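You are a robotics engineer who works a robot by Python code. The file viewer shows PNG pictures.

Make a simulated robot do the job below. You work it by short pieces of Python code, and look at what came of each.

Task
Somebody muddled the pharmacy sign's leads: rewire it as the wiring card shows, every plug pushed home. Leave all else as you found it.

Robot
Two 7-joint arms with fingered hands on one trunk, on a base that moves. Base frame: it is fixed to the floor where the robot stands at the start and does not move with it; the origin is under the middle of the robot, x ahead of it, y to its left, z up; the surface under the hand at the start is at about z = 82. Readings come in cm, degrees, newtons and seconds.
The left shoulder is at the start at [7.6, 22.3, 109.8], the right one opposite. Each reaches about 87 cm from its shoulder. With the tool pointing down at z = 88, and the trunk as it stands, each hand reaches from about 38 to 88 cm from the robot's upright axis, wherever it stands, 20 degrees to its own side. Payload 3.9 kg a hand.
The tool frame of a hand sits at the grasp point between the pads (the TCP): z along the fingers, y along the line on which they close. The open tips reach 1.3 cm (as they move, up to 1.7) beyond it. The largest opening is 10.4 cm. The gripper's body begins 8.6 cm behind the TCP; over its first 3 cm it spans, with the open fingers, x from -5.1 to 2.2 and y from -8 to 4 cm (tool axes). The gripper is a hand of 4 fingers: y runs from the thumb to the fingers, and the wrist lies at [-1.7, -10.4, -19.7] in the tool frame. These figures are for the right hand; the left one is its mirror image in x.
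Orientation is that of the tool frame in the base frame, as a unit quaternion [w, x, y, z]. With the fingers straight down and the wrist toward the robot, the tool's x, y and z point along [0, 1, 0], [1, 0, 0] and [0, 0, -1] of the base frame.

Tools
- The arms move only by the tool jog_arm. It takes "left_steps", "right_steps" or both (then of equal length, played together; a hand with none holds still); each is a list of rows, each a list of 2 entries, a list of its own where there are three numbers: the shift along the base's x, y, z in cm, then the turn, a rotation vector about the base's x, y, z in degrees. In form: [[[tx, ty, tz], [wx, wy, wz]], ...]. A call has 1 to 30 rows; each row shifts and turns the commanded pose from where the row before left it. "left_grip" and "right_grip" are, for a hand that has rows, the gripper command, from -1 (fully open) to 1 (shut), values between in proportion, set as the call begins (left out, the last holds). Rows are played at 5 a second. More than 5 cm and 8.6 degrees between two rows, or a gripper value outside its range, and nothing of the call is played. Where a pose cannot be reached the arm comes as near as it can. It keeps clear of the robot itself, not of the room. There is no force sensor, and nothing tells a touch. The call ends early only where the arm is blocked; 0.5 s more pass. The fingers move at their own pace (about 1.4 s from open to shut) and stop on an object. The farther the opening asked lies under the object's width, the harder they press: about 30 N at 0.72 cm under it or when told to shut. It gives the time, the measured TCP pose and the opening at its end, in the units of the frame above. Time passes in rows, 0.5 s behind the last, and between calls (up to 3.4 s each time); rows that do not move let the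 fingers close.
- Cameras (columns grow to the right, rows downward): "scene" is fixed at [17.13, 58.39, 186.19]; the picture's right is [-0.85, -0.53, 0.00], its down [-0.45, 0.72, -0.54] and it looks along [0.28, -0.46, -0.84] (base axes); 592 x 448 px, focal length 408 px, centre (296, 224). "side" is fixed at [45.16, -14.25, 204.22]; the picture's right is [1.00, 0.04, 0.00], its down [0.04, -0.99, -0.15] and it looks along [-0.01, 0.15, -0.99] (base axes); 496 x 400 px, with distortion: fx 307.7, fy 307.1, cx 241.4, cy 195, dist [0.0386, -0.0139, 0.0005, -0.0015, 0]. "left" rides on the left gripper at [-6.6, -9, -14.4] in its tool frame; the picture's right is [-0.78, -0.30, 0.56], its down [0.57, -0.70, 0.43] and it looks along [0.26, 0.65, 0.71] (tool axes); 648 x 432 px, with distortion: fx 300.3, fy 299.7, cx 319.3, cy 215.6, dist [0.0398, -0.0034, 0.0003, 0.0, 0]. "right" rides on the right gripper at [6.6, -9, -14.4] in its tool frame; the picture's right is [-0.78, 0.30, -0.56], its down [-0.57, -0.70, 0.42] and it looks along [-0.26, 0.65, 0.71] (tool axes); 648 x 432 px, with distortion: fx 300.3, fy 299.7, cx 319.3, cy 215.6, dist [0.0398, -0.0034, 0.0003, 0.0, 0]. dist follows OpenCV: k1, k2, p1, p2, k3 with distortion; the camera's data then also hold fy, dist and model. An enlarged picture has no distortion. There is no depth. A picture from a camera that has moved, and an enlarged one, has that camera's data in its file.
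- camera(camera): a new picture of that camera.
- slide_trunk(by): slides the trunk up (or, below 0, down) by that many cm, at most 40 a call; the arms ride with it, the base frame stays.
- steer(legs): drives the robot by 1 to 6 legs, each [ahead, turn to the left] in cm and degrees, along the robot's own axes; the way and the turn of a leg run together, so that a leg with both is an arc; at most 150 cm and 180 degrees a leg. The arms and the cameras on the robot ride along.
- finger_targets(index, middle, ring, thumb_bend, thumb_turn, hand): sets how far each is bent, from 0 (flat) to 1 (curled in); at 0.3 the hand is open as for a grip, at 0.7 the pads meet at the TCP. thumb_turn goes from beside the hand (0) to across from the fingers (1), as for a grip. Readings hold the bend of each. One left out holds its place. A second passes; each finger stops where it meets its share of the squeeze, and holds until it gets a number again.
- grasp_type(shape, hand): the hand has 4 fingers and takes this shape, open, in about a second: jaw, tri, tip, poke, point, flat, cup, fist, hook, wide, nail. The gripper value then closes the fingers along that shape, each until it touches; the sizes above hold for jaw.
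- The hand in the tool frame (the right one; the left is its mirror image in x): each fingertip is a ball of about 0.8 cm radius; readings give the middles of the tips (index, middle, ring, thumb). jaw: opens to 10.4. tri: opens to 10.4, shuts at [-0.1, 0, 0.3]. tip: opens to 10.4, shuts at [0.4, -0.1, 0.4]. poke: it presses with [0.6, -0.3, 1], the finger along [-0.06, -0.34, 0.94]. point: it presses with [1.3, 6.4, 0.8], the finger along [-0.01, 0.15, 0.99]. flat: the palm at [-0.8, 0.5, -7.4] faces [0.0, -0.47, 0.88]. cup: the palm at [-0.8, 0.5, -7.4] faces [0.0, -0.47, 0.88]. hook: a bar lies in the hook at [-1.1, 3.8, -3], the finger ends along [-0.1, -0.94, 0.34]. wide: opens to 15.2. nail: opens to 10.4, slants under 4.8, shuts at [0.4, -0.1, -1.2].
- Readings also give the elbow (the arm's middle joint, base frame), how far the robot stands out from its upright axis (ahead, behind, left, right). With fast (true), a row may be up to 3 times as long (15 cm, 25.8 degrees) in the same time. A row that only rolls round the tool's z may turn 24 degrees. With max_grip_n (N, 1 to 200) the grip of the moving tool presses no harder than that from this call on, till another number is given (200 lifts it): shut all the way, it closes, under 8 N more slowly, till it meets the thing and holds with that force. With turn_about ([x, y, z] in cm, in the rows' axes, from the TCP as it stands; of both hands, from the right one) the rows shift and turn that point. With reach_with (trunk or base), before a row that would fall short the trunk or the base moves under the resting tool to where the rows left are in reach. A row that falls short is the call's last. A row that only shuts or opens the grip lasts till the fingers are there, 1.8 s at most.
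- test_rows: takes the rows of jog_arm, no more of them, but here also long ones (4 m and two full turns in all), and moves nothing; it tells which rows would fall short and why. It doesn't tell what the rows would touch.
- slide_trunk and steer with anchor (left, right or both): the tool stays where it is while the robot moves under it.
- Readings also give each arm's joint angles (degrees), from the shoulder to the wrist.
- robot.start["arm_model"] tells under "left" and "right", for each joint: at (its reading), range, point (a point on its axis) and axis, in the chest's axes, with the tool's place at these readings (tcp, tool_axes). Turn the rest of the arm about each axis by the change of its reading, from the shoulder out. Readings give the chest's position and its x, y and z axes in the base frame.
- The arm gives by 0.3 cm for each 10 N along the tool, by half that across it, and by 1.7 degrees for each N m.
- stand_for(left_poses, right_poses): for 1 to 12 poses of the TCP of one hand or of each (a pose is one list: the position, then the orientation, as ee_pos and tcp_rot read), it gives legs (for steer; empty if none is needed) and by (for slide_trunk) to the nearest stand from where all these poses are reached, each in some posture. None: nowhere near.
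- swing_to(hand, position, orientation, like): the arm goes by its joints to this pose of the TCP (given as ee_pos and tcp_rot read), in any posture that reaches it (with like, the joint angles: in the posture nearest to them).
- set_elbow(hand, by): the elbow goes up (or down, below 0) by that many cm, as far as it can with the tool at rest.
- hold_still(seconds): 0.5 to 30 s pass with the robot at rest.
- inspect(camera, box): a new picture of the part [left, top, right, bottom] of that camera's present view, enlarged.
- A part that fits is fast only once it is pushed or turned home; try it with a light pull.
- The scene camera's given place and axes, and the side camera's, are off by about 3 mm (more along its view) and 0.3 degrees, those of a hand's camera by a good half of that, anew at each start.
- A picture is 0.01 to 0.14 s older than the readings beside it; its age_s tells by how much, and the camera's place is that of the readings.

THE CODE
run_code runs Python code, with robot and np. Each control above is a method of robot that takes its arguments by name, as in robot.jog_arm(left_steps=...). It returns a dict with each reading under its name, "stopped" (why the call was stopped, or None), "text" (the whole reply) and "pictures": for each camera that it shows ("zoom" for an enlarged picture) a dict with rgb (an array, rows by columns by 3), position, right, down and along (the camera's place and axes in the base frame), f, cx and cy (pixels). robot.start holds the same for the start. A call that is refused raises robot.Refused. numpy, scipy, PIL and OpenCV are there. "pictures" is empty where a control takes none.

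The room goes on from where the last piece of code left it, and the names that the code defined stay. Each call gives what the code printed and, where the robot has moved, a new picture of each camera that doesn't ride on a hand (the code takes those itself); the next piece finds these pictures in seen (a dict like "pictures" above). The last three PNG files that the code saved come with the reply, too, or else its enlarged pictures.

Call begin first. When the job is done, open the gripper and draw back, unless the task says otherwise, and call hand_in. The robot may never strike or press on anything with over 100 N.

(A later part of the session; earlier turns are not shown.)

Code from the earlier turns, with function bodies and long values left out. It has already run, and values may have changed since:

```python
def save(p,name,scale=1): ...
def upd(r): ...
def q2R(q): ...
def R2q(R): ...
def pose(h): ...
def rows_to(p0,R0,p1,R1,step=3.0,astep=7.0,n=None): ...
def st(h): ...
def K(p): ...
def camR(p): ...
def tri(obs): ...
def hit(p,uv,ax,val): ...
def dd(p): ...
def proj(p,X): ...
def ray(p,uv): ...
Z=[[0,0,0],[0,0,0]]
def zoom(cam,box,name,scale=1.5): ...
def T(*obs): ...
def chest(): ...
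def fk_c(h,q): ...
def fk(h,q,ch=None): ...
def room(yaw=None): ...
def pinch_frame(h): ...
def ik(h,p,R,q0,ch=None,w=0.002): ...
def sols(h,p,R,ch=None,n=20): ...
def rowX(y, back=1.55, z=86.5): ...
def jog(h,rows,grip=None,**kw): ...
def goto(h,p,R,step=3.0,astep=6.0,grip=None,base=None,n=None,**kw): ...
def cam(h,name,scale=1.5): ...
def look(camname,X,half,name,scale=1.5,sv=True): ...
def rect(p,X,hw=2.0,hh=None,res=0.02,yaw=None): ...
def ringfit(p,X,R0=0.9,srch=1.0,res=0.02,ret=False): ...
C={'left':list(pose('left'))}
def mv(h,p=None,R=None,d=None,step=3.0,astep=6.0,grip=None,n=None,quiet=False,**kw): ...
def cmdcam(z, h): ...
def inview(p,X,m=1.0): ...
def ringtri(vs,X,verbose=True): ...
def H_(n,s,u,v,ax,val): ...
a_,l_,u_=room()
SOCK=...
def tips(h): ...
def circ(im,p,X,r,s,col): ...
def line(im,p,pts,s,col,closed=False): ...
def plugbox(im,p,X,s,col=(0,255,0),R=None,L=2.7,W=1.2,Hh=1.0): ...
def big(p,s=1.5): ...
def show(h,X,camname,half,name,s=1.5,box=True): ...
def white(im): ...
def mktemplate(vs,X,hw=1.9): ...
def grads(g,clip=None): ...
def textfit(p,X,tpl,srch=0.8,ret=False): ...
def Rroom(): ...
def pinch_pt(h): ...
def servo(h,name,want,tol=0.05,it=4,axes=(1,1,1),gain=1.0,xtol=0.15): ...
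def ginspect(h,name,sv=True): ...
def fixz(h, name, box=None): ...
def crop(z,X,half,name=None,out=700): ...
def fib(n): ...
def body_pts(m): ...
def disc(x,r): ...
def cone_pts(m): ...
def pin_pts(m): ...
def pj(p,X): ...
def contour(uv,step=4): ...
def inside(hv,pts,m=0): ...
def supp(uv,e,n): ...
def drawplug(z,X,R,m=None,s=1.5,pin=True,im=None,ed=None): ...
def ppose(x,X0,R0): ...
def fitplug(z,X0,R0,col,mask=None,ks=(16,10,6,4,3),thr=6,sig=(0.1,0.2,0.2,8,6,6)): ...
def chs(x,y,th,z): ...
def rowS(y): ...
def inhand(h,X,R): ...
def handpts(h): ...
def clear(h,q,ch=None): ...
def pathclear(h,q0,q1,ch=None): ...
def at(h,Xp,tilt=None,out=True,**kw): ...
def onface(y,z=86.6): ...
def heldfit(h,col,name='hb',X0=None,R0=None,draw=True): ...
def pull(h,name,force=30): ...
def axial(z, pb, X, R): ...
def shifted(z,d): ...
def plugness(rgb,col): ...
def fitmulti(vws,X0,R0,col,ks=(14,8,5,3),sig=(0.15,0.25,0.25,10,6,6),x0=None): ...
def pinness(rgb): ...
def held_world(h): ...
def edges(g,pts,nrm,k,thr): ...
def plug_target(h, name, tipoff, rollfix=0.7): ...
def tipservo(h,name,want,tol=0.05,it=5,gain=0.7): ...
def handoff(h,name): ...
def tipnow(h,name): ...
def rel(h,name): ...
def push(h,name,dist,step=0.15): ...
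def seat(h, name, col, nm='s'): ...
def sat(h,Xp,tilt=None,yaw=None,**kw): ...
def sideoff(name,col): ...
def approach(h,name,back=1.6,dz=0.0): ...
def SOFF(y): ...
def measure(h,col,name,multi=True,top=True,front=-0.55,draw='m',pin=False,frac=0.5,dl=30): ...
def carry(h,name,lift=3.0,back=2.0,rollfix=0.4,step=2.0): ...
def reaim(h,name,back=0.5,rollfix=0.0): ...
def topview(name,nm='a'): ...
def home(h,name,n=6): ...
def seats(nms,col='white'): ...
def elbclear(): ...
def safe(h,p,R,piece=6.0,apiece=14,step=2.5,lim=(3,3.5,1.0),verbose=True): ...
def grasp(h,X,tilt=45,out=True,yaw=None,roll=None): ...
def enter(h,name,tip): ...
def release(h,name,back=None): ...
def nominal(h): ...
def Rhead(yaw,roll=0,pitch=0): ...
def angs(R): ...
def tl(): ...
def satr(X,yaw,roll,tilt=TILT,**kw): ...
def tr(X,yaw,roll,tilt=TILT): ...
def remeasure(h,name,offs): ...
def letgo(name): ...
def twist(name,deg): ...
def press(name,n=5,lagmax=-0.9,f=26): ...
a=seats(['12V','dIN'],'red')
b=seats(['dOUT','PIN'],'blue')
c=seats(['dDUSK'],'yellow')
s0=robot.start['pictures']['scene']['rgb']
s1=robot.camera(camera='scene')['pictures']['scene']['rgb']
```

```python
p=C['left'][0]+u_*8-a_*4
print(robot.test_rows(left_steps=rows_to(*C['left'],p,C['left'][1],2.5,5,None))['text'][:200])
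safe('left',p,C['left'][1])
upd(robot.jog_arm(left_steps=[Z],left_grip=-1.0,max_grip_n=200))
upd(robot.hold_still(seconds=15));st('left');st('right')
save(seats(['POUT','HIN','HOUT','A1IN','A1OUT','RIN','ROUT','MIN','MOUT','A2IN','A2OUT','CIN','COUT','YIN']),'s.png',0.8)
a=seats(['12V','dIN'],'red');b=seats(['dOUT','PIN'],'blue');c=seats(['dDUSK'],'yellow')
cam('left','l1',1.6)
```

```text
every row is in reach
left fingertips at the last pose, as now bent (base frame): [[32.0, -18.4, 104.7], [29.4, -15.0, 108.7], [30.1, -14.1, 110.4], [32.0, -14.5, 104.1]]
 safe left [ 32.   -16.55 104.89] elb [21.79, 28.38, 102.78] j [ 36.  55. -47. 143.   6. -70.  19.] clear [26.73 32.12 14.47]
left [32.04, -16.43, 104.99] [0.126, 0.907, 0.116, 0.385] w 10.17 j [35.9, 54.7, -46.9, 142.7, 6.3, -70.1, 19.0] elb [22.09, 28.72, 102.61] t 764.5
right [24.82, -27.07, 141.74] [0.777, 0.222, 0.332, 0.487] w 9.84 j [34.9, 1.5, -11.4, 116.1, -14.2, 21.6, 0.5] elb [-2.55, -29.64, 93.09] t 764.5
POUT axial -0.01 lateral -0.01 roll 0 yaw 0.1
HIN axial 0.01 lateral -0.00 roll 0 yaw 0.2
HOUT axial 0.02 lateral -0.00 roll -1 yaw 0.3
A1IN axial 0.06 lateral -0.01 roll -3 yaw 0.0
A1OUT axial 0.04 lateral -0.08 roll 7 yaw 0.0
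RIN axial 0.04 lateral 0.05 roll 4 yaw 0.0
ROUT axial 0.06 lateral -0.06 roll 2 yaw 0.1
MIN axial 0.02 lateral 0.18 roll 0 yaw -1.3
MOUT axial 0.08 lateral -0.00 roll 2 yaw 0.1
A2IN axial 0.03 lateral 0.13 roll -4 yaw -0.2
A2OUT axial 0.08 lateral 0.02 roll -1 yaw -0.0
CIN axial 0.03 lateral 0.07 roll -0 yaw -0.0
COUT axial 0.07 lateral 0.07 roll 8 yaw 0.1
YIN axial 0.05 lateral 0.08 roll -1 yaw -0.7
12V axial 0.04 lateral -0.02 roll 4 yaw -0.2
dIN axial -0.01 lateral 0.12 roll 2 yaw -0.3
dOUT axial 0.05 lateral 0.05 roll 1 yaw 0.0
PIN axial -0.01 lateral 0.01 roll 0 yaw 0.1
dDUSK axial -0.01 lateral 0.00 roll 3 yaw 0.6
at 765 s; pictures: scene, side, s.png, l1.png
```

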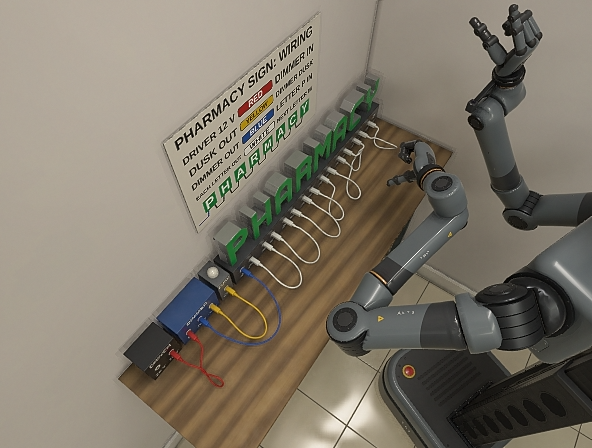

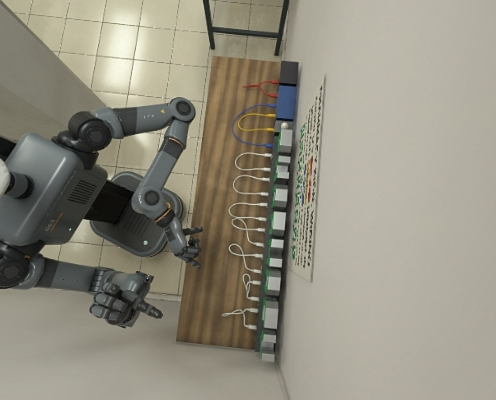

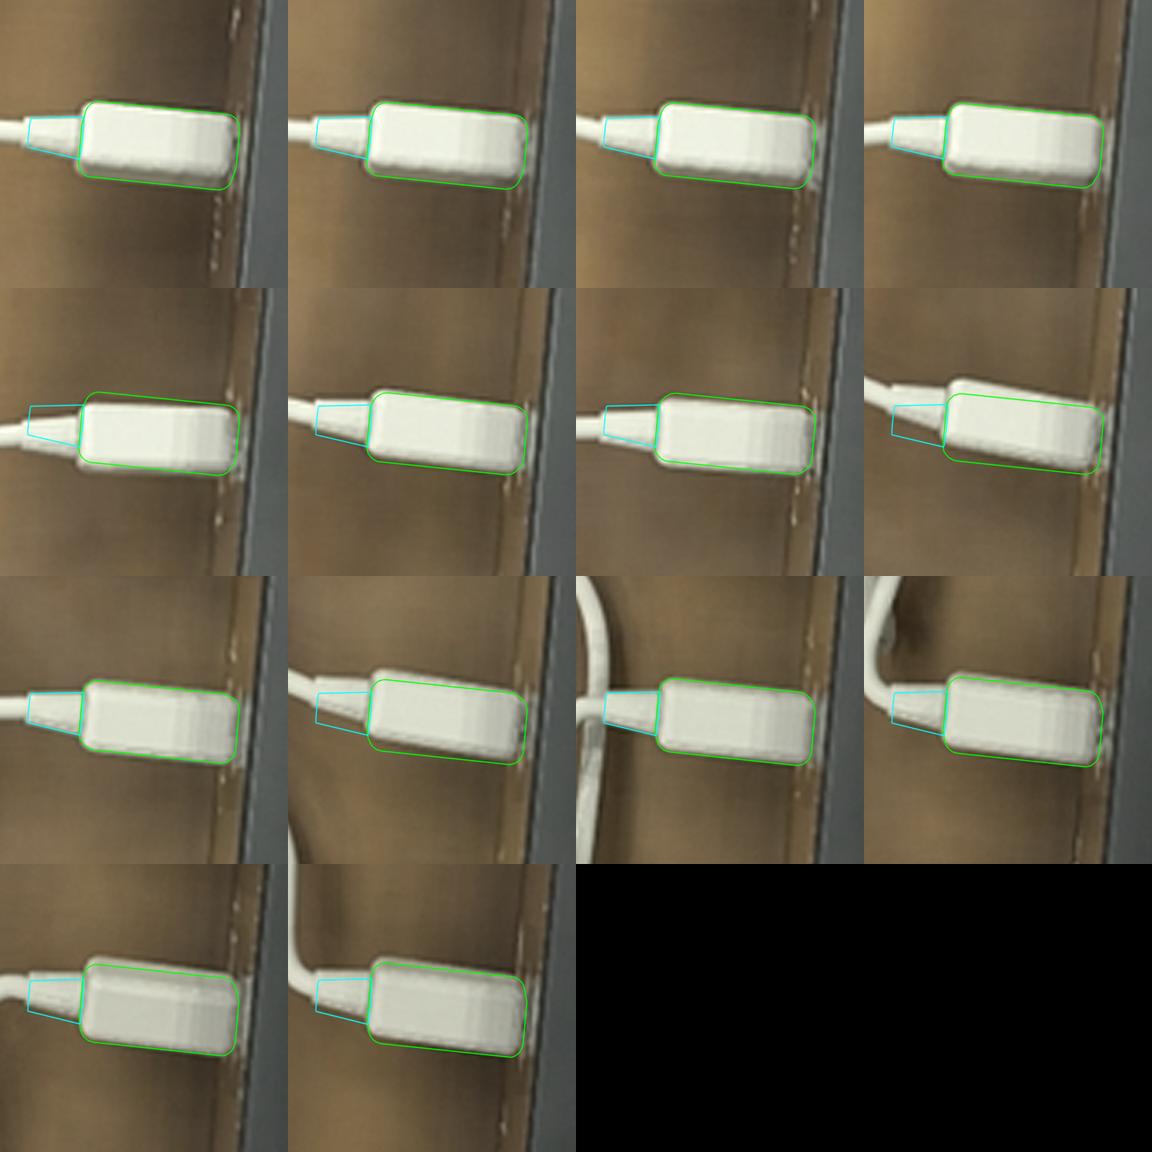

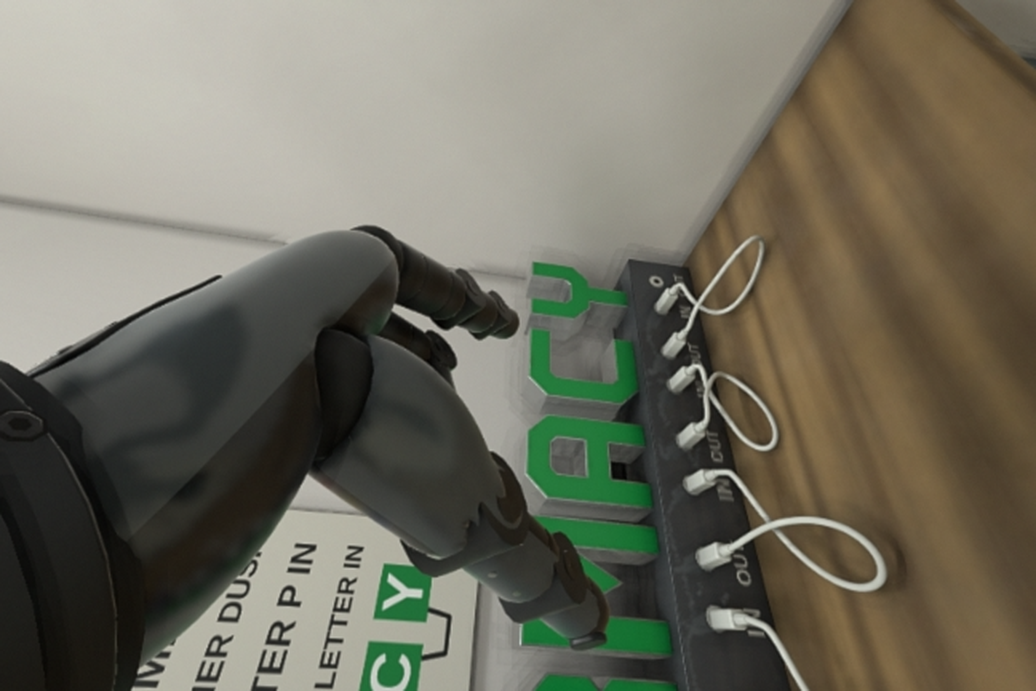

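Request:
hand_in()

```text
Handed in.
```

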